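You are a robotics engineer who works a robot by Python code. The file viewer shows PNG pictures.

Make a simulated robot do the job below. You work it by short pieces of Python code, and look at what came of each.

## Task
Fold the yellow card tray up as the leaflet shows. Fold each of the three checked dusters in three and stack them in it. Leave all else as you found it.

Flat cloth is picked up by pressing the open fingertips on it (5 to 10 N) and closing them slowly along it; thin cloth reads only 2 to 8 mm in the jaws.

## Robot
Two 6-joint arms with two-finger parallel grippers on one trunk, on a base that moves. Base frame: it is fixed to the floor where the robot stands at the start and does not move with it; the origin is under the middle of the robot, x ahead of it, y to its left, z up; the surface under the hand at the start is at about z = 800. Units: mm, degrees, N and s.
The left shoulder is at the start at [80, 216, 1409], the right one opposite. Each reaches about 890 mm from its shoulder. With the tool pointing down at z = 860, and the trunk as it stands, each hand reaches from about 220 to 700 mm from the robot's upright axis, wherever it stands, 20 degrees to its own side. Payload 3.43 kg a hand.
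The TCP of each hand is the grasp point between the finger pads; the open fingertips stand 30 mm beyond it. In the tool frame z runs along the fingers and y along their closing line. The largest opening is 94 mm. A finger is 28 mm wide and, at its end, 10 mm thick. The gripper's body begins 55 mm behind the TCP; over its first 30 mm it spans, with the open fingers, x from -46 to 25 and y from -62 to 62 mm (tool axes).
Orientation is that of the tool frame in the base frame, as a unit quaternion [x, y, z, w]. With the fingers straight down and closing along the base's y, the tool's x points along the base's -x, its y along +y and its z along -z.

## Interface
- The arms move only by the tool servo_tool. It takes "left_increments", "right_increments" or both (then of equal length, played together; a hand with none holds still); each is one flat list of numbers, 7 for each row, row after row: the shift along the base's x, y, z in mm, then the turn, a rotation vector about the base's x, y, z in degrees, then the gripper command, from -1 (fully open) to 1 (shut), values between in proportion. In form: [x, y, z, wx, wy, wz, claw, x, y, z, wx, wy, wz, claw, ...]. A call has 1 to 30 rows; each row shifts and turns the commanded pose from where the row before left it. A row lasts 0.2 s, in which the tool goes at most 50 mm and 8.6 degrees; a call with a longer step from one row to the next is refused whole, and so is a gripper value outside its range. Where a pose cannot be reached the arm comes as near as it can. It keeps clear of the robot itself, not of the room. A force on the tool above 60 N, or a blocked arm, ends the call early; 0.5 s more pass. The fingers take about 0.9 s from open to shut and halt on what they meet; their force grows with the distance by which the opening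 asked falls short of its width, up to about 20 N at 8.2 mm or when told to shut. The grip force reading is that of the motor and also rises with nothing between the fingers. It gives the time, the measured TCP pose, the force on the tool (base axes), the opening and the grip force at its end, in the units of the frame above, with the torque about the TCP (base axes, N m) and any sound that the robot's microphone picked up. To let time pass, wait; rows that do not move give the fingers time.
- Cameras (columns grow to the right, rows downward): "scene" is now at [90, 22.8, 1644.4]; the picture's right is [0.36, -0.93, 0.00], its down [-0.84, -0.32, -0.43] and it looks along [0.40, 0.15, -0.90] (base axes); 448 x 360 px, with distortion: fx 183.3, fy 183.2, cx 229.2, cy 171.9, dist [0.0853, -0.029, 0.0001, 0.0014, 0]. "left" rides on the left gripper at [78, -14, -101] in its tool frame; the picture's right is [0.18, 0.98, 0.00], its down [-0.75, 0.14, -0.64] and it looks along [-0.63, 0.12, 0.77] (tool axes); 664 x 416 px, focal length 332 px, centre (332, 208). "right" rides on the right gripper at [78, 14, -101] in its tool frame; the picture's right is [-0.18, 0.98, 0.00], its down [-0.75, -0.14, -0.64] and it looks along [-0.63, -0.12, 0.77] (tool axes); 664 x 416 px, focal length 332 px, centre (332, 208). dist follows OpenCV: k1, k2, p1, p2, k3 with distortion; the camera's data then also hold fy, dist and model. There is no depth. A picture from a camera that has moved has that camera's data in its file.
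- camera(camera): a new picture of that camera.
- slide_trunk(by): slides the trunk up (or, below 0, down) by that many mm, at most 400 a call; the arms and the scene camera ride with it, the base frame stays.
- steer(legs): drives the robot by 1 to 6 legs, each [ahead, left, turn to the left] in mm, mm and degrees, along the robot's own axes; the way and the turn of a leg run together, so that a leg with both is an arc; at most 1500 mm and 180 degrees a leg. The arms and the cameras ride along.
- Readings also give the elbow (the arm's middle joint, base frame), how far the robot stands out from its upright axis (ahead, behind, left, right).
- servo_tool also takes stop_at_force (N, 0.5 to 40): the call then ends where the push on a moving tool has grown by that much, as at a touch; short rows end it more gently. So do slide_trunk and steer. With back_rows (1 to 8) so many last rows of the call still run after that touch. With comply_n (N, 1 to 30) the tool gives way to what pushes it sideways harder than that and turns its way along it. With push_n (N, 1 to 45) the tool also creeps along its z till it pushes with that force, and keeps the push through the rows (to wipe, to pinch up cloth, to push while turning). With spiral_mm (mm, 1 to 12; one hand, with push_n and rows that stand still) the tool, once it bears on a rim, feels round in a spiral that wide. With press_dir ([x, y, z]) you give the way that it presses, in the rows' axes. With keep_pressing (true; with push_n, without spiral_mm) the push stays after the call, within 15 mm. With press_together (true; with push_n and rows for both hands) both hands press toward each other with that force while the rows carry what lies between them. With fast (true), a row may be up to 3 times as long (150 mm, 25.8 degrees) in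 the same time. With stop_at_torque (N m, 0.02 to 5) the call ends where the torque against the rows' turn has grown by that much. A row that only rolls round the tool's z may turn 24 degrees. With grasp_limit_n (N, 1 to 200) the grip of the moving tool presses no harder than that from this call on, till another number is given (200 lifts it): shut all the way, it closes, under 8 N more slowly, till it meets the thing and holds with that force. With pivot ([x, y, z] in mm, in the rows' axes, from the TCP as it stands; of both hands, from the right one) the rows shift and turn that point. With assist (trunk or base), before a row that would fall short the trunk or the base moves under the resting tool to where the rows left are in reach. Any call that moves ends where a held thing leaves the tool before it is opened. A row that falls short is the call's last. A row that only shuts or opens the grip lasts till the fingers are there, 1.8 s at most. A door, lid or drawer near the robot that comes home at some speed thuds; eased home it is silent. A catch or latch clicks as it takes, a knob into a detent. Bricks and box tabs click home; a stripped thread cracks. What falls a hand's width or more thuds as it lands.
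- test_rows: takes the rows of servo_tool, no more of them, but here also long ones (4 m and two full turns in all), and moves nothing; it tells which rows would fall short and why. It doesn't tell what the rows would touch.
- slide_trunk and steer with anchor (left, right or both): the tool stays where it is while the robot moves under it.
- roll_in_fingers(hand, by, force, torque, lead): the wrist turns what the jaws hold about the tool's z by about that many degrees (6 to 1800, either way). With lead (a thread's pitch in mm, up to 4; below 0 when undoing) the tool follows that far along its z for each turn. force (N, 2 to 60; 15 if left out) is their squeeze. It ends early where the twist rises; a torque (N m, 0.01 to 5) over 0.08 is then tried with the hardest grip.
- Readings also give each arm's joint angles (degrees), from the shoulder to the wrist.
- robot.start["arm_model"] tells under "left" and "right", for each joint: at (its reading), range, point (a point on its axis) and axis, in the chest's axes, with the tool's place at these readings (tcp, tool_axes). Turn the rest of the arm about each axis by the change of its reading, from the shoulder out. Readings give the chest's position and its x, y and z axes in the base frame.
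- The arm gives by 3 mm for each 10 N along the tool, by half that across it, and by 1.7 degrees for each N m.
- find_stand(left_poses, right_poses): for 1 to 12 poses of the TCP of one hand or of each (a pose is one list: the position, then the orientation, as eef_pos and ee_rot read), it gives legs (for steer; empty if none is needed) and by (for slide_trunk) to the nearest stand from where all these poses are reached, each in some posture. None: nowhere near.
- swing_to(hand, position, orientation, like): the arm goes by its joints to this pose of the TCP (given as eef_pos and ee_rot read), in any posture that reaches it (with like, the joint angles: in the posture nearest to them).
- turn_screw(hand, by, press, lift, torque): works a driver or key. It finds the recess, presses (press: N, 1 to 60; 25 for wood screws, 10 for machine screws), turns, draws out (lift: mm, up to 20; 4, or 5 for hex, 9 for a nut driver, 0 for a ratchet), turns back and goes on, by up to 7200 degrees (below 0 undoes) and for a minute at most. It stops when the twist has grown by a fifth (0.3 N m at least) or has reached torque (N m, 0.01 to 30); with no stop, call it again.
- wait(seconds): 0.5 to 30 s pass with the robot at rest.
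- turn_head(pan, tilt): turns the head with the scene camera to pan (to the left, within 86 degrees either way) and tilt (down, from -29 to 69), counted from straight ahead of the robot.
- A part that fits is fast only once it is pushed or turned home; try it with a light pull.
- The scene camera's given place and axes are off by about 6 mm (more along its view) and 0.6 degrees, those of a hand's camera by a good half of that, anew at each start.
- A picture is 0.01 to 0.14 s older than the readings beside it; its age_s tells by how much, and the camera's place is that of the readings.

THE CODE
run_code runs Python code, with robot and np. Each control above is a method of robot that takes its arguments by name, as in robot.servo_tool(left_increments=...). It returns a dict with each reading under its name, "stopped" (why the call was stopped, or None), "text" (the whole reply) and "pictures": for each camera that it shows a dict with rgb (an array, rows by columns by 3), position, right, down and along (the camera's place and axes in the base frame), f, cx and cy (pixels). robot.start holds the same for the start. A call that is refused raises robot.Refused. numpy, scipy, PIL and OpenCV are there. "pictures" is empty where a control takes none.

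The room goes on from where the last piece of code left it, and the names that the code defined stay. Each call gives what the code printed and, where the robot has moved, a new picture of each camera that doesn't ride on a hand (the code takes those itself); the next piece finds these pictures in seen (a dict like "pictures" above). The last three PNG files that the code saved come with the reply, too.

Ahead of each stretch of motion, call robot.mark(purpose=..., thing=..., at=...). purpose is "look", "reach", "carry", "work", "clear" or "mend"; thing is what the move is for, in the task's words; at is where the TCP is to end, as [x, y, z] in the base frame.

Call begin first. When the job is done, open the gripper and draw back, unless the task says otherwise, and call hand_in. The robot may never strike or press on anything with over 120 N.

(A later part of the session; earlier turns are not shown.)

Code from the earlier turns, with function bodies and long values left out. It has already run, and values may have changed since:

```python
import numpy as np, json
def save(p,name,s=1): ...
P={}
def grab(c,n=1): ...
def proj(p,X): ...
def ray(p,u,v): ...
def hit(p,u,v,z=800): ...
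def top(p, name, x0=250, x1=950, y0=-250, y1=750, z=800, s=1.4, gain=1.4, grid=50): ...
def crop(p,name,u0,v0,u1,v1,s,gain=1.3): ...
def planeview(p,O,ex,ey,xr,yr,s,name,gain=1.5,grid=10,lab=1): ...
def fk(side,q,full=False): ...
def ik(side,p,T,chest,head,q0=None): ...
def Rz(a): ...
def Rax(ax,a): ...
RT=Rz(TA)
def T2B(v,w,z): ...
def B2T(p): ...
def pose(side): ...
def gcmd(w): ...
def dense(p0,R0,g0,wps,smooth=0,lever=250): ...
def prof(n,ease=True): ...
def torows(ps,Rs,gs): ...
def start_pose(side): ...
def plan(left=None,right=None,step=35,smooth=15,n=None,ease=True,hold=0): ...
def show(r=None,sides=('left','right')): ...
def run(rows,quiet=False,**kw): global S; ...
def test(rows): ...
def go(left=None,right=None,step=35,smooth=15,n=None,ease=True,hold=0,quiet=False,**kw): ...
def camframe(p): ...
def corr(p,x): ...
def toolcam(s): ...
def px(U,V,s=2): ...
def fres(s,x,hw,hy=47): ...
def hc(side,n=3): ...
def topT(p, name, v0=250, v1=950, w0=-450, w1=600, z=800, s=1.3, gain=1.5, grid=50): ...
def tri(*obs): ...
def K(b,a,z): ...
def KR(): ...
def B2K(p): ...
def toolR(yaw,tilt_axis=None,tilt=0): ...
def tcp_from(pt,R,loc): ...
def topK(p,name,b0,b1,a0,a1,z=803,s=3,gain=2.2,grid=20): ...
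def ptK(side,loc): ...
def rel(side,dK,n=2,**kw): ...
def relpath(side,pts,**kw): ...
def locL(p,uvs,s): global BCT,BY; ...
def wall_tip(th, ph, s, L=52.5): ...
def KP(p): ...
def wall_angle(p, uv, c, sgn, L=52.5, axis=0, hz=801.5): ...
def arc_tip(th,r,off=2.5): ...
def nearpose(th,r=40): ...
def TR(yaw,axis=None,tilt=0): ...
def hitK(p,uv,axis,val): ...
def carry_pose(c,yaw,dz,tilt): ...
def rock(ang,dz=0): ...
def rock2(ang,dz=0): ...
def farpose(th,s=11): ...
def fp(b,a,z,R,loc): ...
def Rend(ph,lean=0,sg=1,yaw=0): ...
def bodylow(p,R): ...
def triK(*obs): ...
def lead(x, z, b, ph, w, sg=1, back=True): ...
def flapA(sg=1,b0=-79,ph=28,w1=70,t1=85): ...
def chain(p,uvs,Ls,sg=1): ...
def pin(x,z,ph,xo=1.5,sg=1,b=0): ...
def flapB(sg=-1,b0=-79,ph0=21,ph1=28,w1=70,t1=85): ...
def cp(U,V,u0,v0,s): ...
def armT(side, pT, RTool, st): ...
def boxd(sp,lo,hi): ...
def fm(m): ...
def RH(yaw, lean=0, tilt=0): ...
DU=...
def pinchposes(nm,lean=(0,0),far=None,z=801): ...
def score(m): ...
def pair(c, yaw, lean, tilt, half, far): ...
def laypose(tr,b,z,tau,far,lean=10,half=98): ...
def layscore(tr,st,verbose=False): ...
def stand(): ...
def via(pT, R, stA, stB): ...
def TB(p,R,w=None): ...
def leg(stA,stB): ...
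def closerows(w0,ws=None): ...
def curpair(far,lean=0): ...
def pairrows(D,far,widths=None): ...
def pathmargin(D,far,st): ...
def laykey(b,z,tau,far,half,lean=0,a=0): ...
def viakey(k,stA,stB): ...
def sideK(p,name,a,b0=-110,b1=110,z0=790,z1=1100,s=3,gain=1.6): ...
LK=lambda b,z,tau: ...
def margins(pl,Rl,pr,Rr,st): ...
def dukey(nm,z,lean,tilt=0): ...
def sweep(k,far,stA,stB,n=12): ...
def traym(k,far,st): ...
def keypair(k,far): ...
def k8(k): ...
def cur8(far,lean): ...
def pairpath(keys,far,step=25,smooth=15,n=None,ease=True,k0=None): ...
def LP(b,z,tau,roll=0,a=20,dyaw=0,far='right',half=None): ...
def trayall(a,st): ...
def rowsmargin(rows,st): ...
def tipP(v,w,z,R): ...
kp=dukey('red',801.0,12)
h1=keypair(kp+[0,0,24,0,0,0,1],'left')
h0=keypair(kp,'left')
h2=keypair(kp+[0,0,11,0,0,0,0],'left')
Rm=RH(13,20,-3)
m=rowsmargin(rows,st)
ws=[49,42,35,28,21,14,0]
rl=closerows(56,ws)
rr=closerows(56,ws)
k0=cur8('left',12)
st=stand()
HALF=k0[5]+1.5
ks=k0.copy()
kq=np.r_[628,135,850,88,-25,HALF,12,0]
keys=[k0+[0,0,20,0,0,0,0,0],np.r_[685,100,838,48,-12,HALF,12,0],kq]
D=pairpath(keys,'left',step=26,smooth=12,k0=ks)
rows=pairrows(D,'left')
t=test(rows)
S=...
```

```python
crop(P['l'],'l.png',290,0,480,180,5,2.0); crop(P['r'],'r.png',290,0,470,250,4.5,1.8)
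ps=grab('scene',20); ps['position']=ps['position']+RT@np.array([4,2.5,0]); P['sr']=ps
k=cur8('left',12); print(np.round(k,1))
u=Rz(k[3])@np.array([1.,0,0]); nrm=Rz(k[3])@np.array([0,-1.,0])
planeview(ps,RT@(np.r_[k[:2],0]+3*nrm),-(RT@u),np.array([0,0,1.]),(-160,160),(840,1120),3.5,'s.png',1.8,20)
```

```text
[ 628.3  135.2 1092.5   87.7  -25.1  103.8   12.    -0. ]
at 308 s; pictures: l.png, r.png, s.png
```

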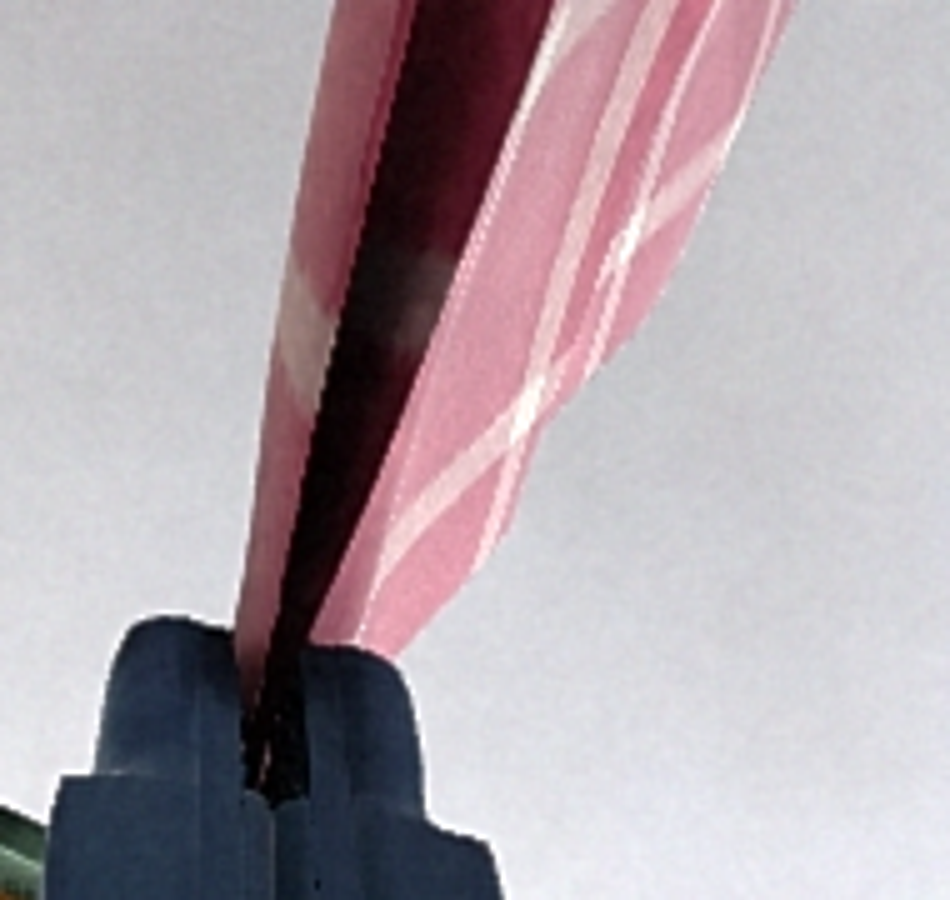

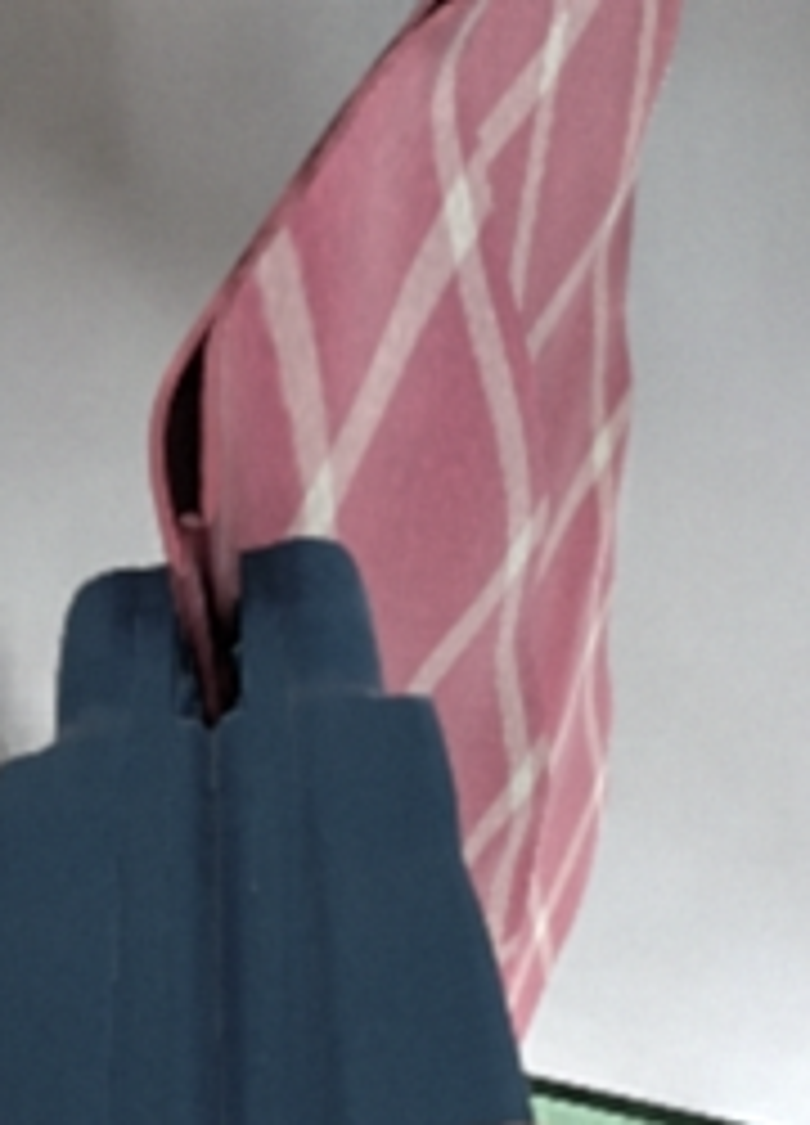

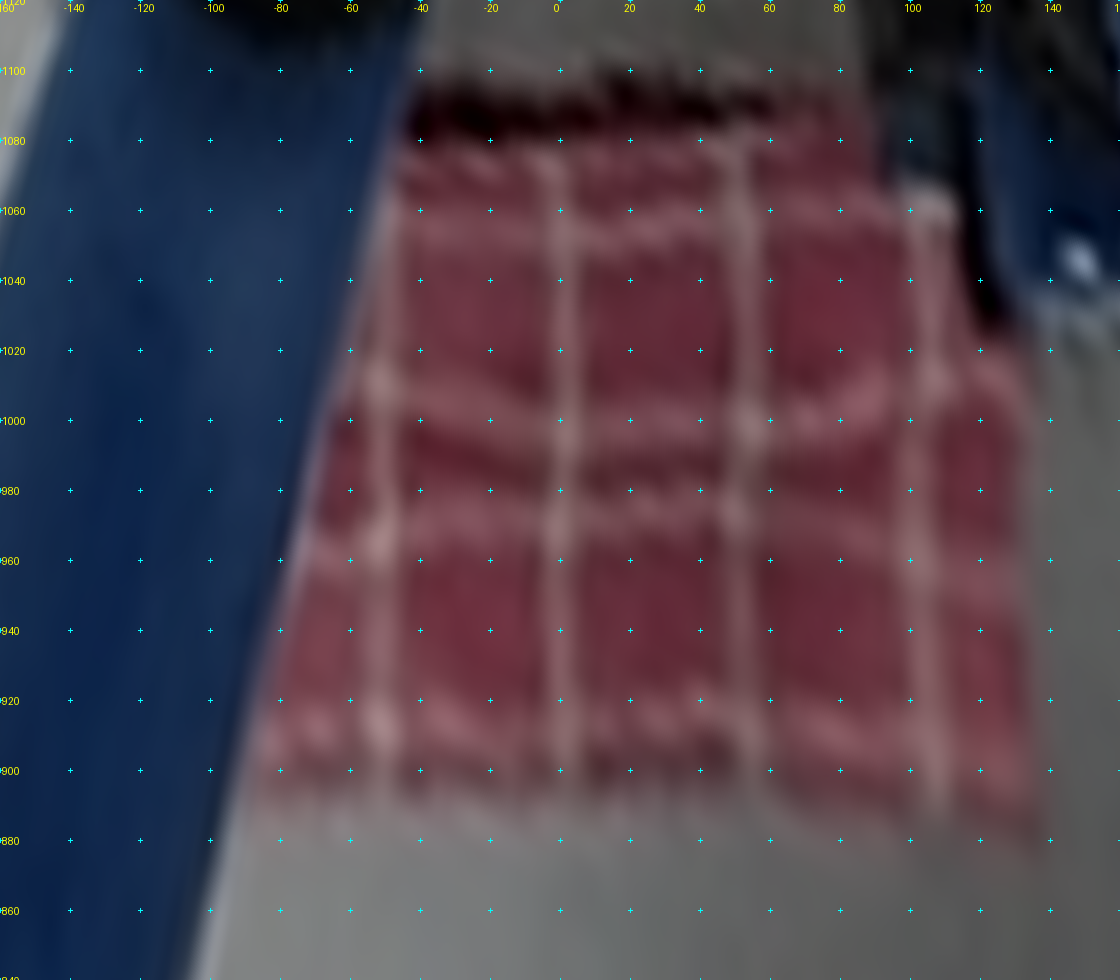

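```python
LR=lambda b,z,tau,a=2,roll=0: LP(b,z,tau,roll,a,0,'left',HALF)
st=stand()
D=pairpath([LR(50,1088,33,28),LR(-22,1068,39,3),LR(-59,1040,37)],'left',step=20,smooth=12)
m=pathmargin(D,'left',st); print(fm(m)); print([np.round(B2K(RT@k[:3])).tolist() for k in D[-7:]])
rows=pairrows(D,'left'); t=test(rows)
if 'every row' in t['text'] and score(m)>-3:
    robot.mark(purpose='carry',thing='red checked duster (to the tray)',at=[float(x) for x in RT@keypair(D[-1],'left')[0]])
    run(rows)
    P['r']=hc('right'); P['l']=hc('left'); P['s']=grab('scene',12)
    crop(P['l'],'l.png',0,0,664,416,1.6,1.7); crop(P['r'],'r.png',0,0,664,416,1.6,1.7); topK(P['s'],'s.png',-130,150,-200,200,840,3,2.0)
```

```text
arm=54 reach=143 q6=17 q4=55 shelf=35 table=276 wall=166 box=289 torso=6
[[26.0, 20.0, 1081.0], [8.0, 13.0, 1076.0], [-9.0, 8.0, 1071.0], [-26.0, 4.0, 1064.0], [-43.0, 2.0, 1052.0], [-54.0, 2.0, 1044.0], [-59.0, 2.0, 1040.0]]
19 rows: every row is in reach
left T [ 388.1   65.8 1064.1] tip [ 406.5   69.3 1040.7] F [ 1.5 -2.1  0.9] w 3.8 gf 3.1 q [-55.3, -6.5, 0.0, 119.5, -41.4, -109.6, 152.5]
right T [ 356.5 -139.9 1063.6] tip [ 375.  -136.4 1040.2] F [0.1 1.2 0.4] w 4.0 gf 3.2 q [3.9, -17.1, 0.0, 128.6, 25.0, -81.4, -113.7]
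clock: 312.1 | left joints allow a turn about the tool's z of: [320.0, -20.0] | right joints allow a turn about the tool's z of: [280.0, -50.0] | stopped: None
at 312 s; pictures: scene, l.png, r.png, s.png
```

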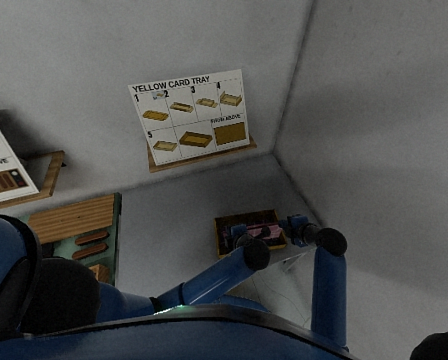

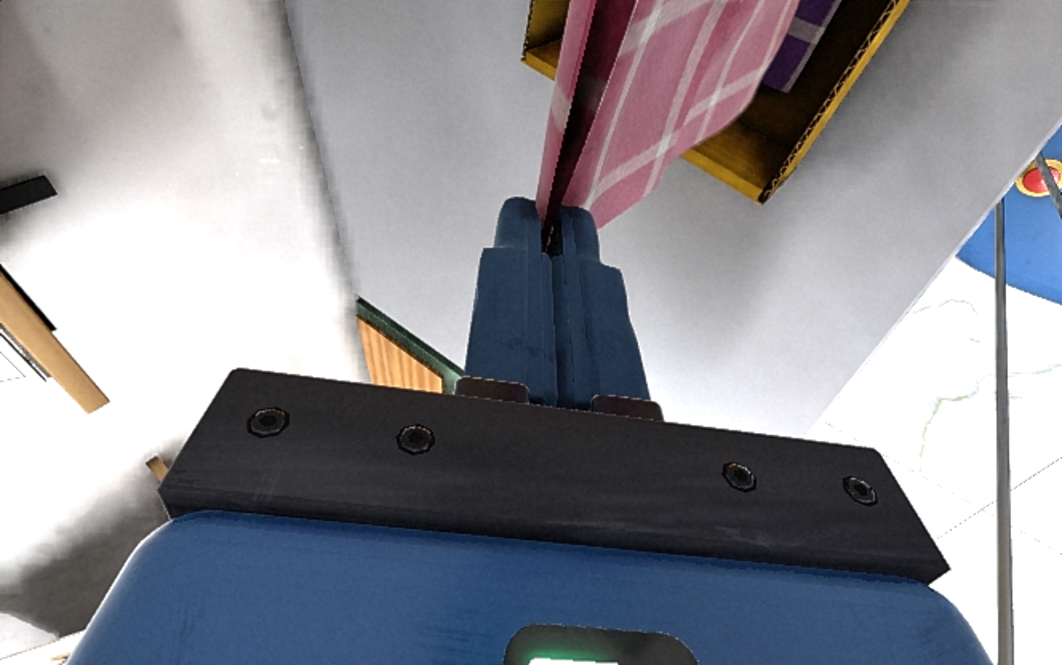

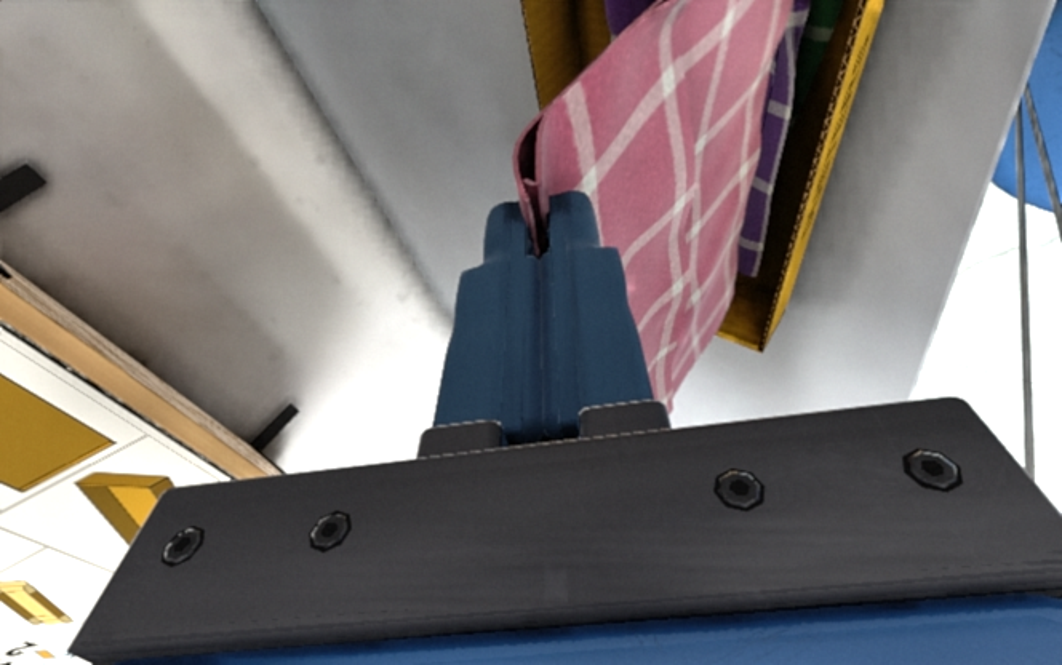

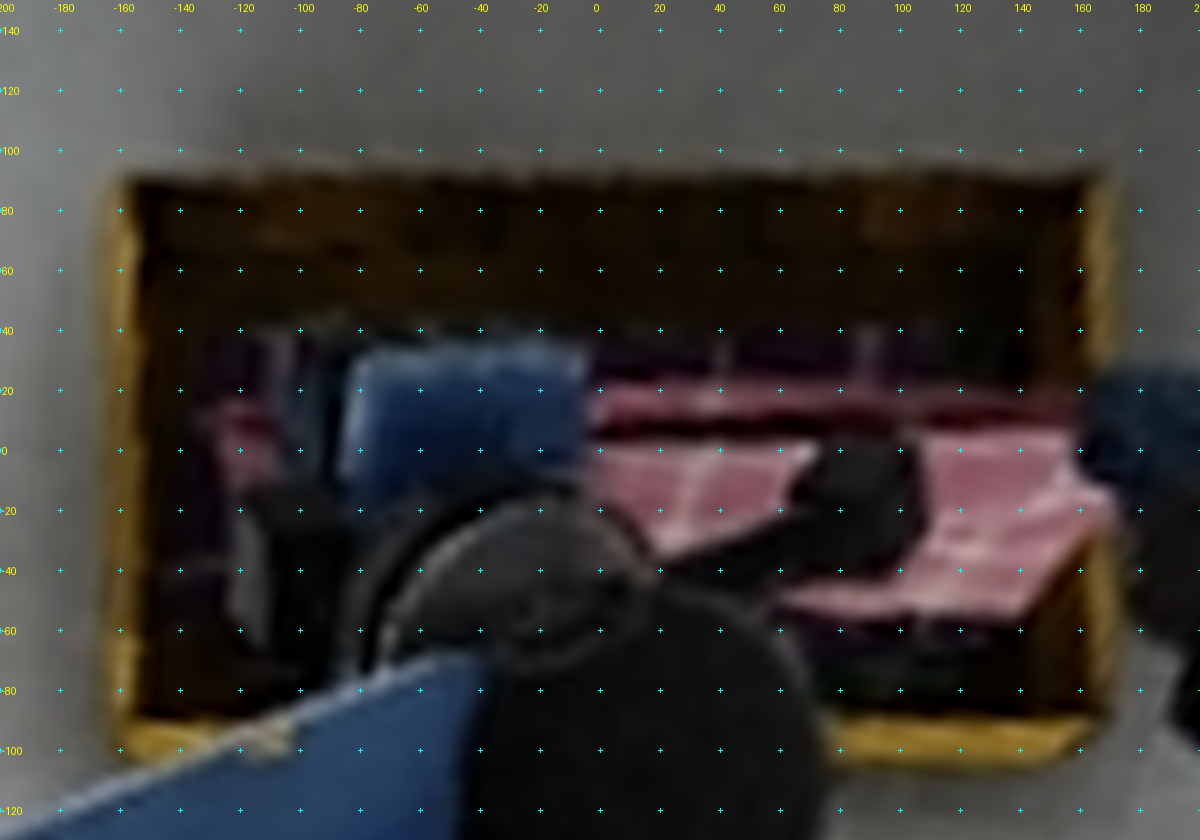

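```python
for nm,c,uv in [('L corner','l',(752,103)),('L 2','l',(770,68)),('L 3','l',(800,3)),('R 1','r',(793,3)),('R 2','r',(773,75)),('R 3','r',(759,150)),('R 4','r',(745,215)),('R 5','r',(737,280))]:
    print(nm,hitK(P[c],px(*uv,1.6),2,840))
crop(P['l'],'l.png',350,0,530,160,6,1.6)
D=pairpath([LR(-56,1026,35),LR(-41,1013,33),LR(2,969,28),LR(49,922,24)],'left',step=15,smooth=3)
m=pathmargin(D,'left',stand()); print(fm(m)); rows=pairrows(D,'left'); t=test(rows)
```

```text
L corner [-51.6 128.  840. ]
L 2 [-51.1 108.9 840. ]
L 3 [-48.9  78.8 840. ]
R 1 [-56.8 -80.  840. ]
R 2 [-53.9 -45.6 840. ]
R 3 [-53.8  -1.  840. ]
R 4 [-52.6  48.3 840. ]
R 5 [-55.3 110.  840. ]
arm=54 reach=149 q6=16 q4=55 shelf=186 table=259 wall=149 box=289 torso=6
13 rows: every row is in reach
at 314 s; pictures: scene, l.png
```

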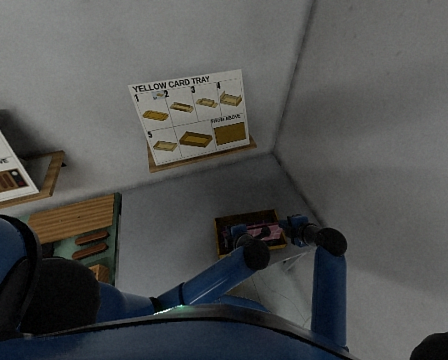

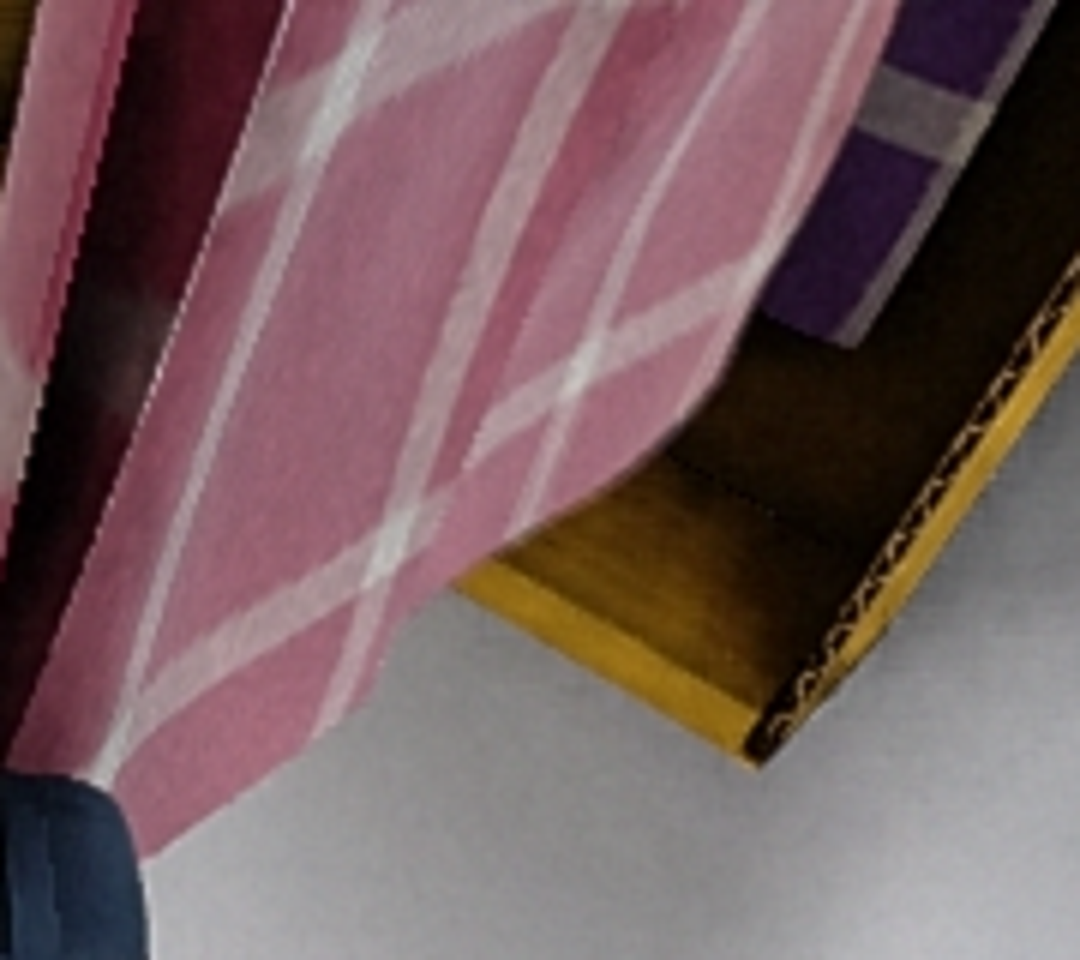

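```python
D=pairpath([LR(-67,1032,37),LR(-39,1014,34),LR(2,970,28),LR(49,922,24)],'left',step=14,smooth=2)
m=pathmargin(D,'left',stand()); print(fm(m)); print([np.round(B2K(RT@k[:3]))[[0,2]].tolist() for k in D[:8]]); rows=pairrows(D,'left'); t=test(rows)
if 'every row' in t['text']:
    robot.mark(purpose='work',thing='red checked duster (lay its first third on the purple one)',at=[float(x) for x in RT@keypair(D[-1],'left')[0]])
    run(rows)
    P['r']=hc('right'); P['l']=hc('left'); P['s']=grab('scene',8)
    topK(P['l'],'a.png',-110,110,-40,180,824,4,2.0); topK(P['r'],'b.png',-110,110,-180,100,824,4,2.0); crop(P['r'],'r.png',0,0,664,416,1.6,1.7)
```

```text
arm=54 reach=149 q6=16 q4=55 shelf=186 table=259 wall=149 box=286 torso=4
[[-59.0, 1040.0], [-62.0, 1038.0], [-65.0, 1031.0], [-54.0, 1024.0], [-43.0, 1017.0], [-33.0, 1008.0], [-24.0, 998.0], [-15.0, 989.0]]
15 rows: every row is in reach
left T [501.1  48.4 949. ] tip [513.9  52.7 922.2] F [-0.8 -2.3 -0.1] w 3.8 gf 2.6 q [-32.2, 3.0, 0.0, 92.6, -25.9, -89.5, 142.6]
right T [ 469.3 -157.1  949.1] tip [ 482.2 -152.8  922.4] F [-0.8  0.7  1. ] w 4.0 gf 2.8 q [-4.8, 4.3, 0.0, 90.9, 17.9, -74.9, -108.1]
clock: 317.3 | left joints allow a turn about the tool's z of: [310.0, -30.0] | right joints allow a turn about the tool's z of: [280.0, -60.0] | stopped: None
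at 318 s; pictures: scene, a.png, b.png, r.png
```

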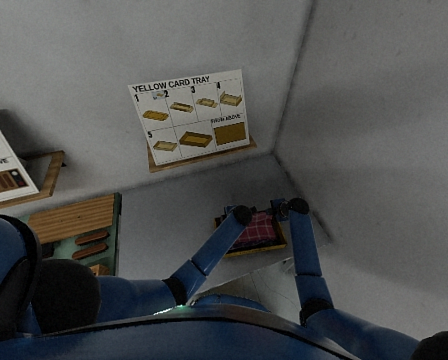

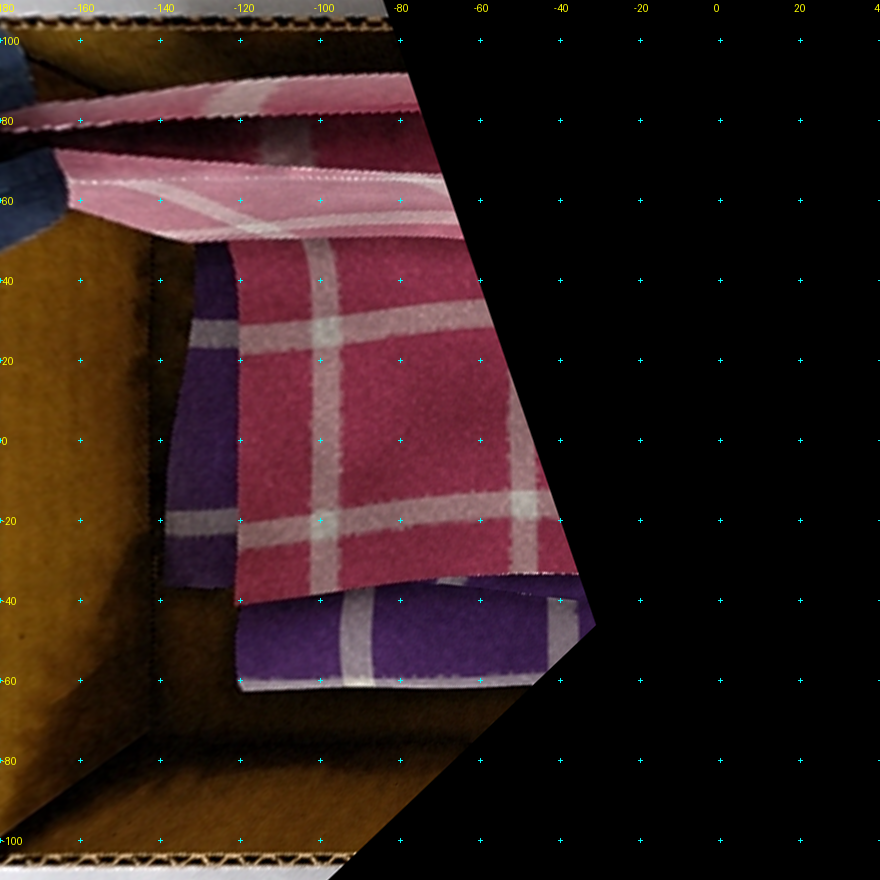

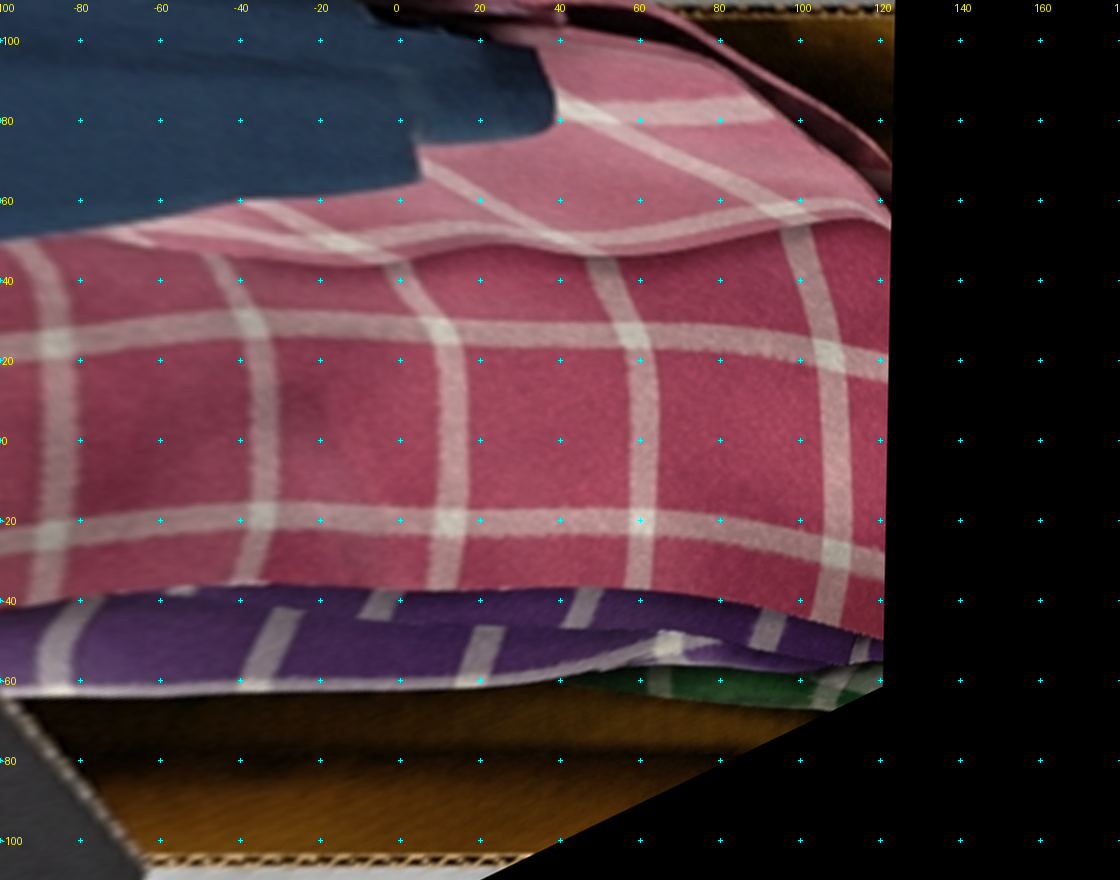

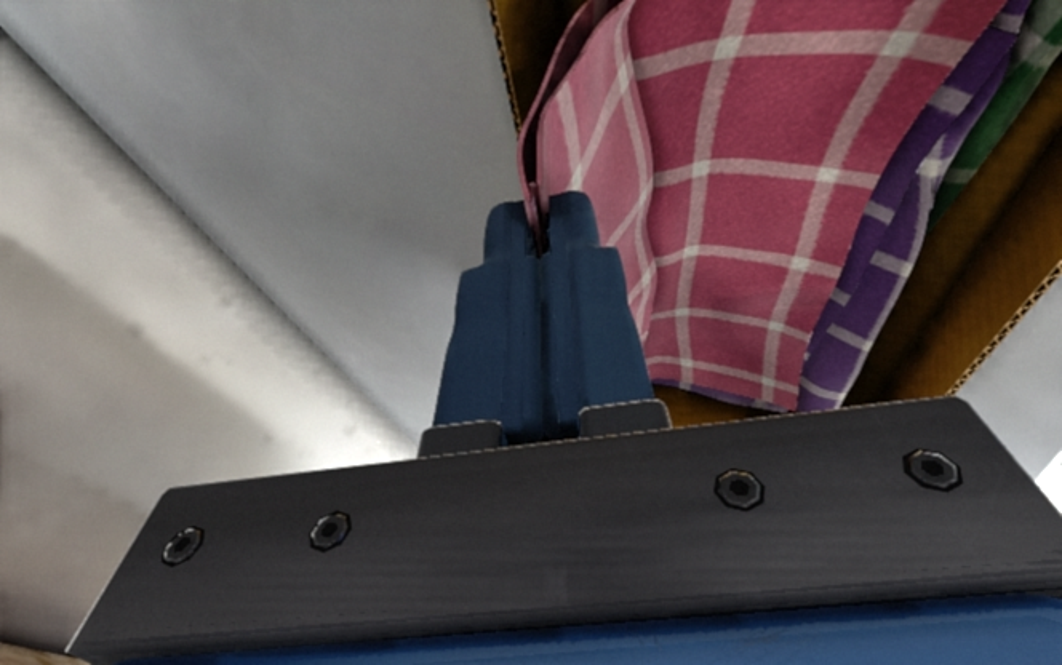

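```python
for nm,uv in [('edge x1',(962,53)),('edge x3',(838,272)),('corner',(795,410)),('x1 l7',(902,45)),('x5 l7',(770,383))]: print(nm,hitK(P['r'],px(*uv,1.6),2,812))
D1=pairpath([LR(60,911,23)],'left',n=2,smooth=0,ease=False)
D2=pairpath([LR(30,886,22),LR(0,856,22),LR(-15,835,22),LR(-22,822,22)],'left',step=13,smooth=5,k0=D1[-1])
D=np.r_[D1,D1[-1:],D2[1:]]
m=pathmargin(D,'left',stand()); print(fm(m)); rows=pairrows(D,'left'); t=test(rows)
if 'every row' in t['text']:
    robot.mark(purpose='work',thing='red checked duster (fold it back over its first third)',at=[float(x) for x in RT@keypair(D[-1],'left')[0]])
    run(rows)
    P['r']=hc('right'); P['l']=hc('left'); P['s']=grab('scene',8)
    crop(P['l'],'l.png',0,0,664,416,1.6,1.8); crop(P['r'],'r.png',0,0,664,416,1.6,1.8); topK(P['s'],'s.png',-130,150,-200,200,816,3,2.0)
```

```text
edge x1 [ -47.6 -100.6  812. ]
edge x3 [-38.3   1.1 812. ]
corner [-45.5 130.7 812. ]
x1 l7 [ -30.7 -102.9  812. ]
x5 l7 [-26.  105.8 812. ]
arm=54 reach=106 q6=77 q4=164 shelf=182 table=187 wall=147 box=314 torso=28
15 rows: every row is in reach
left T [432.5  59.  849.4] tip [444.1  63.4 822.1] F [ 0.4 -1.3  0.2] w 3.8 gf 2.9 q [-40.4, -0.1, 0.0, 78.5, -25.1, -78.8, 156.5]
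right T [ 399.8 -146.4  849.4] tip [ 411.6 -141.8  822.2] F [-0.3  1.2  1.7] w 4.0 gf 2.7 q [-2.2, -2.7, 0.0, 81.2, 20.1, -62.3, -115.9]
clock: 320.9 | left joints allow a turn about the tool's z of: [320.0, -10.0] | right joints allow a turn about the tool's z of: [280.0, -50.0] | stopped: None
at 321 s; pictures: scene, l.png, r.png, s.png
```

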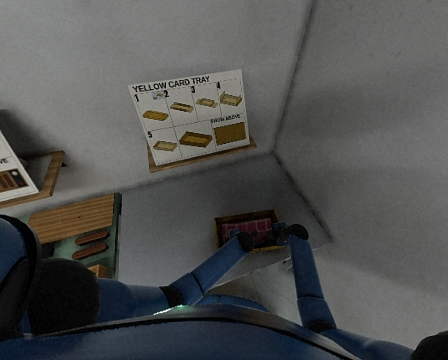

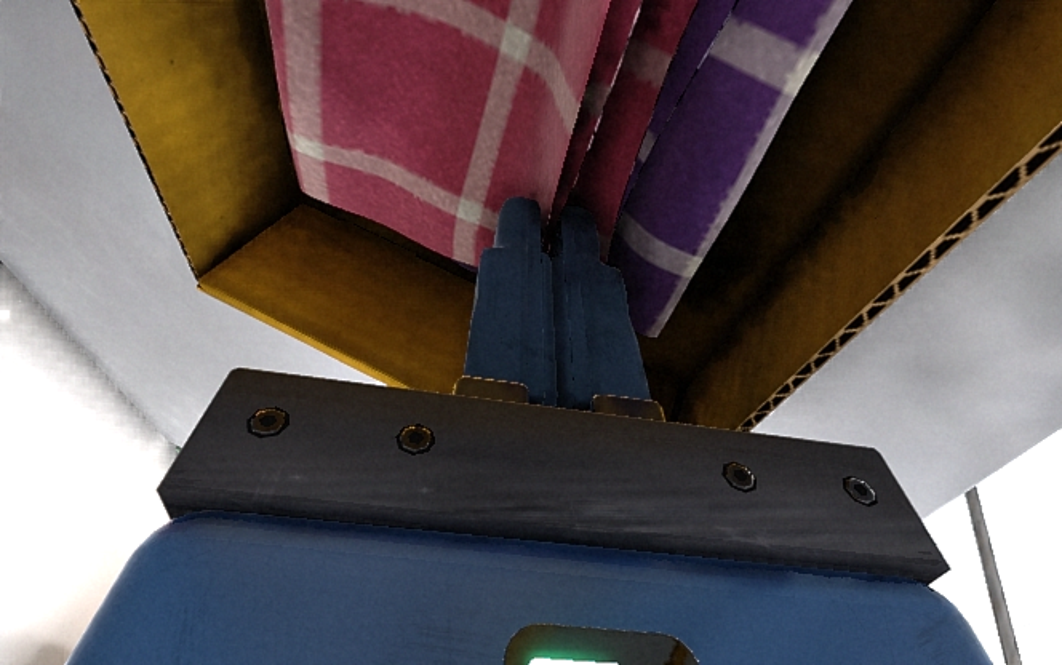

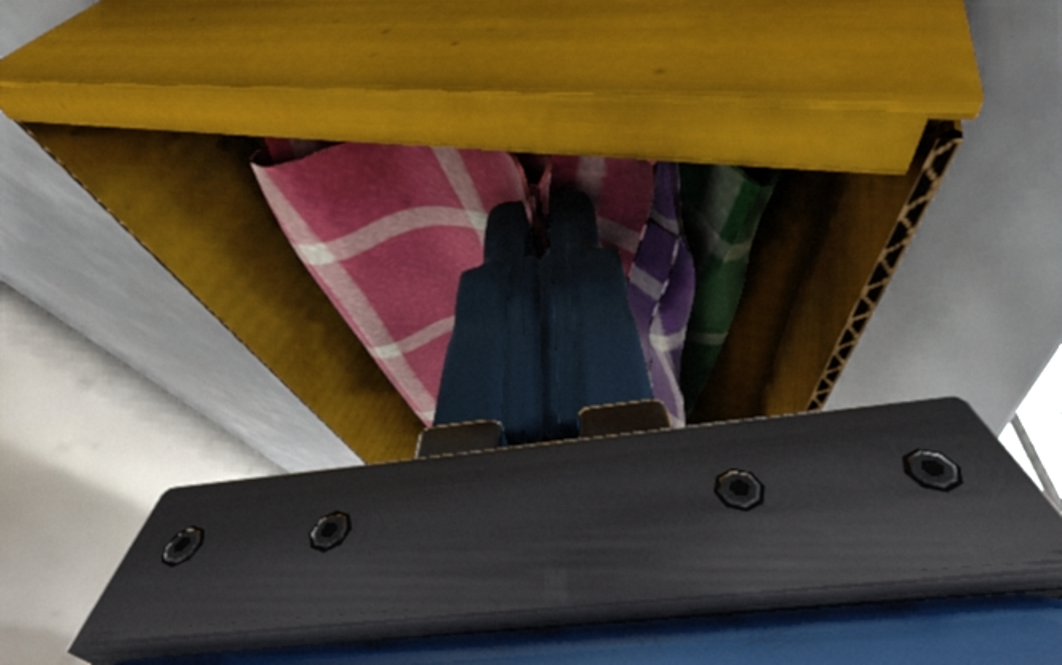

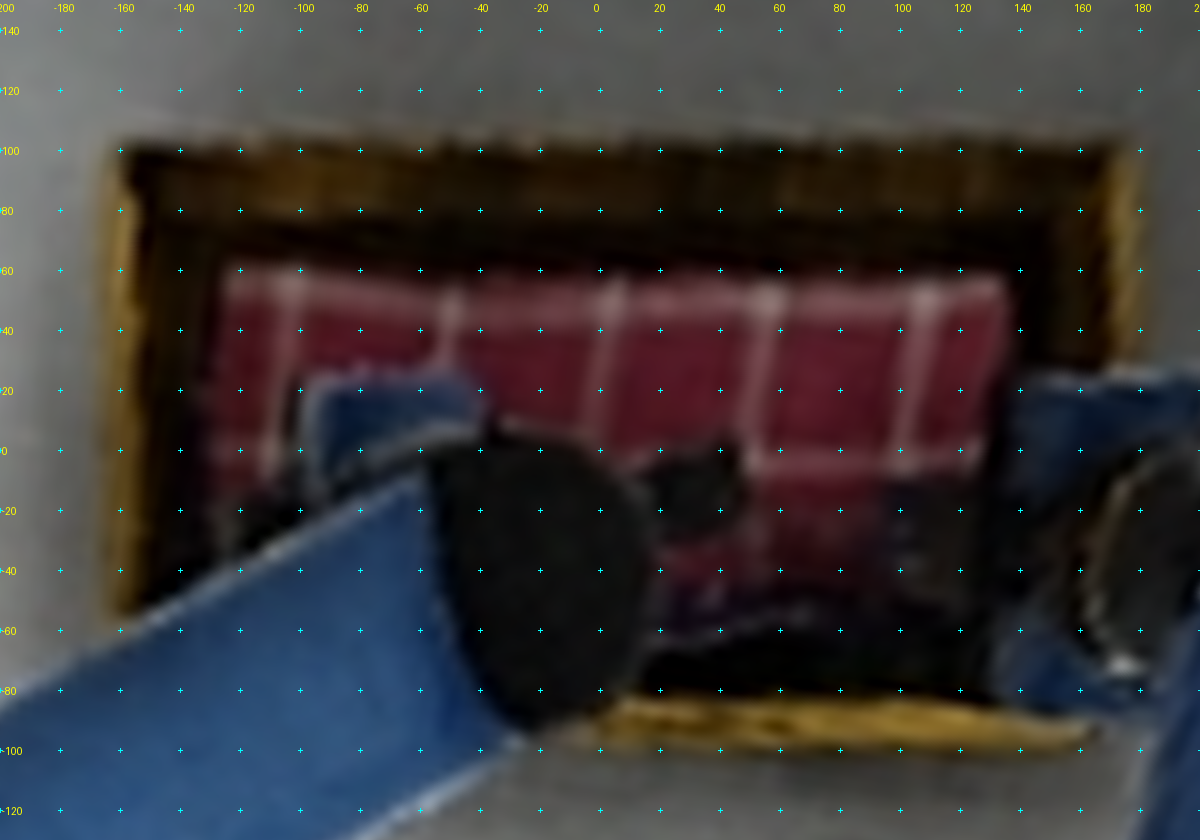

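```python
crop(P['r'],'r.png',140,70,440,200,4,2.2)
ps=grab('scene',8); ps['position']=ps['position']+RT@np.array([4,2.5,0])
def sK(b,a,z=816): return proj(P['s'],K(b,a,z))
for nm,(b,a),c,uv in [('x1 l5',(50,-107),'r',(313,253)),('x1 l4',(-4,-101),'r',(470,215)),('x2 l5',(50,-56),'r',(385,350)),('x5 l5',(55,103),'l',(308,148)),('x5 l4',(0,110),'l',(467,210)),('x4 l4',(5,50),'l',(515,45))]:
    print(nm,triK((ps,sK(b,a)),(P[c],px(*uv,1.6))))
```

```text
x1 l5 (array([  48.2, -100.4,  834.4]), 2.24)
x1 l4 (array([   4.4, -100.5,  810.5]), 2.96)
x2 l5 (array([ 47.3, -49.5, 834.4]), 1.06)
x5 l5 (array([ 56. , 105.7, 826.2]), 1.66)
x5 l4 (array([  6.4, 112.8, 813.7]), 1.97)
x4 l4 (array([  1.7,  54.2, 823.1]), 4.1)
at 321 s; pictures: r.png
```

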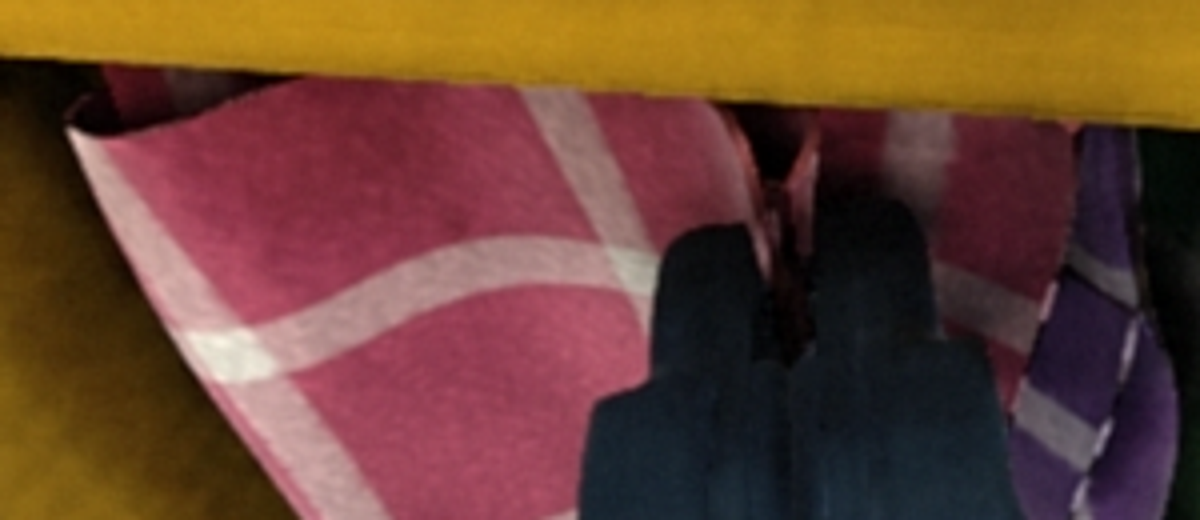

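```python
robot.mark(purpose='clear',thing='red checked duster (let go)',at=[float(x) for x in RT@keypair(LR(-48,892,18),'left')[0]])
D0=pairpath([LR(-26,822,22)],'left',n=1,smooth=0,ease=False)
D=pairpath([LR(-35,833,22),LR(-45,858,21),LR(-48,892,18)],'left',step=20,smooth=5,k0=D0[-1])
print(fm(pathmargin(D,'left',stand())))
r0=pairrows(D0,'left'); rows=pairrows(D,'left',np.full(len(D),22.))
for s in rows: rows[s]=np.r_[r0[s],[[0,0,0,0,0,0,1]],[[0,0,0,0,0,0,gcmd(22)]],rows[s]]
t=test(rows)
if 'every row' in t['text']:
    run(rows)
    P['r']=hc('right'); P['l']=hc('left'); P['s']=grab('scene',8)
    crop(P['l'],'l.png',0,0,664,416,1.6,1.7); crop(P['r'],'r.png',0,0,664,416,1.6,1.7); topK(P['s'],'s.png',-130,150,-200,200,818,3,2.0)
```

```text
arm=54 reach=107 q6=63 q4=143 shelf=274 table=187 wall=161 box=301 torso=26
9 rows: every row is in reach
left T [408.4  63.5 920.6] tip [418.2  68.1 892.6] F [ 0.3 -0.5 -0.6] w 21.8 gf 0.1 q [-42.0, -3.7, 0.0, 96.2, -21.3, -94.0, 151.3]
right T [ 376.4 -142.4  919.8] tip [ 386.3 -137.6  891.9] F [-0.9 -0.4 -0.6] w 22.0 gf 0.0 q [-1.7, -6.8, 0.0, 99.1, 17.1, -78.9, -110.3]
clock: 323.6 | left joints allow a turn about the tool's z of: [320.0, -20.0] | right joints allow a turn about the tool's z of: [280.0, -60.0] | stopped: None
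at 324 s; pictures: scene, l.png, r.png, s.png
```

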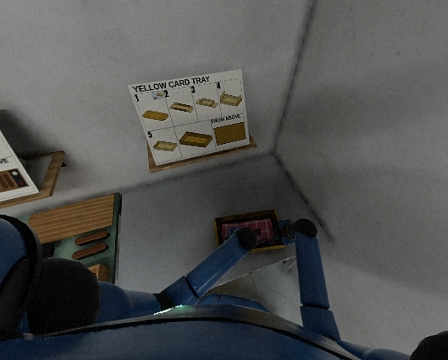

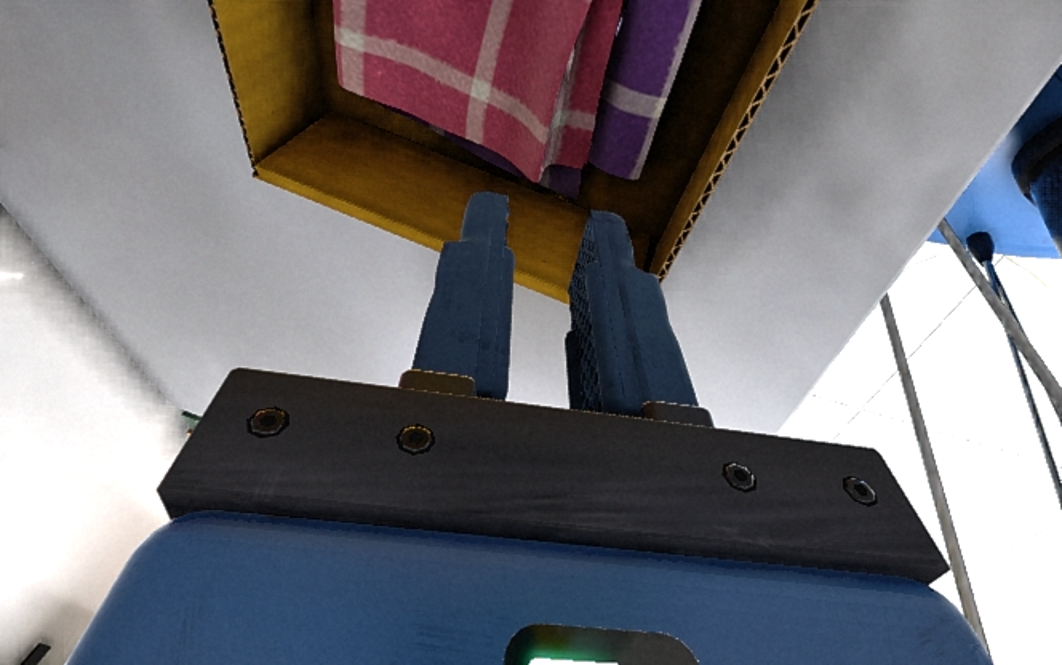

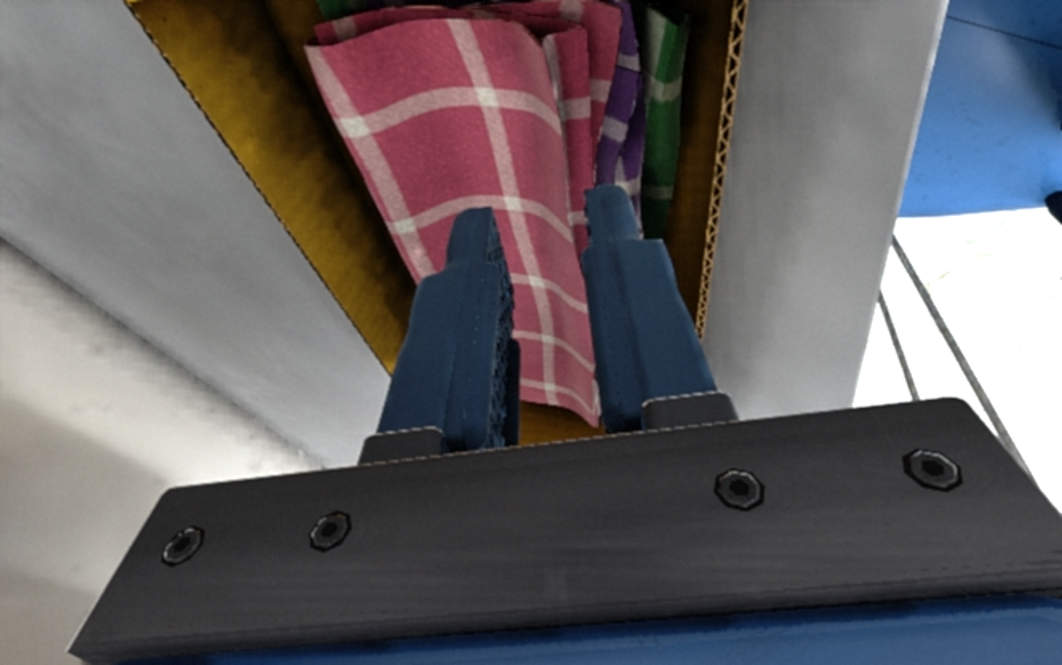

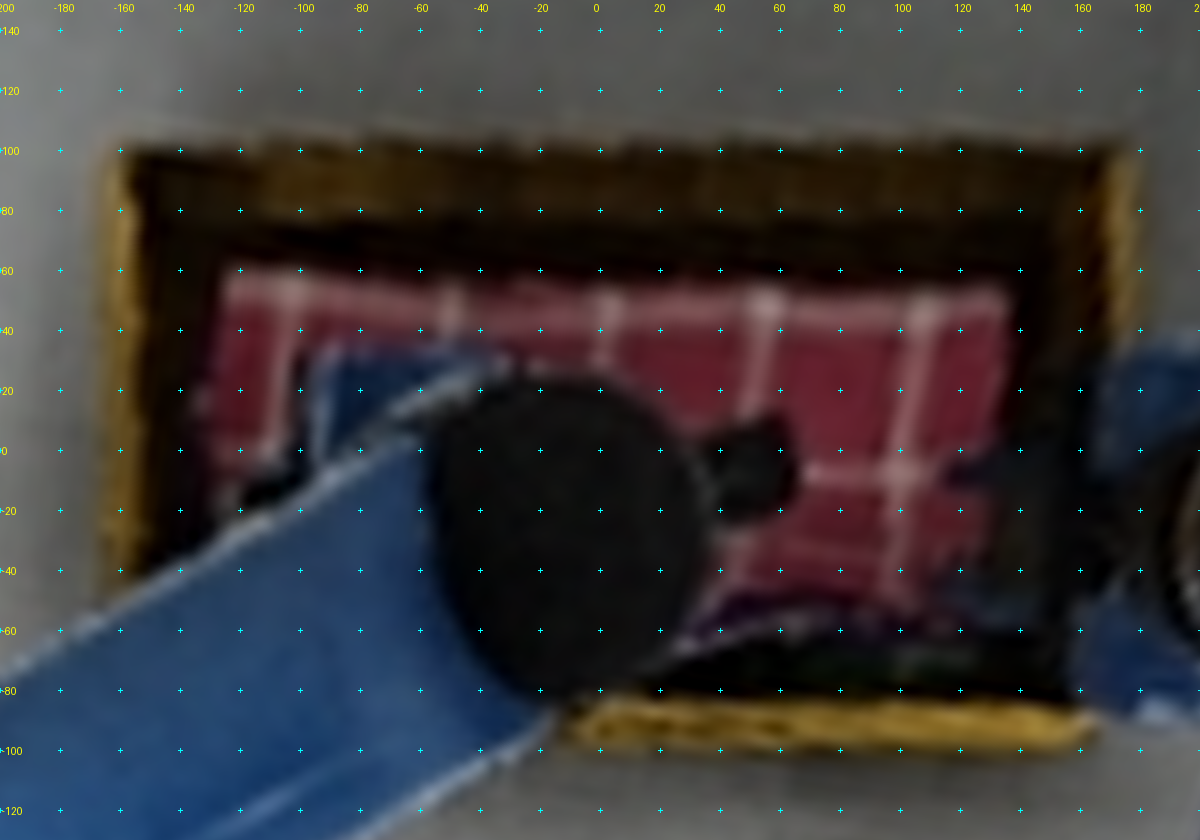

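```python
crop(P['r'],'r.png',170,0,450,130,4.5,1.9); crop(P['l'],'l.png',190,0,460,140,4.5,2.0); topK(P['r'],'b.png',-110,110,-180,180,820,3.3,1.9)
```

```text
at 324 s; pictures: r.png, l.png, b.png
```

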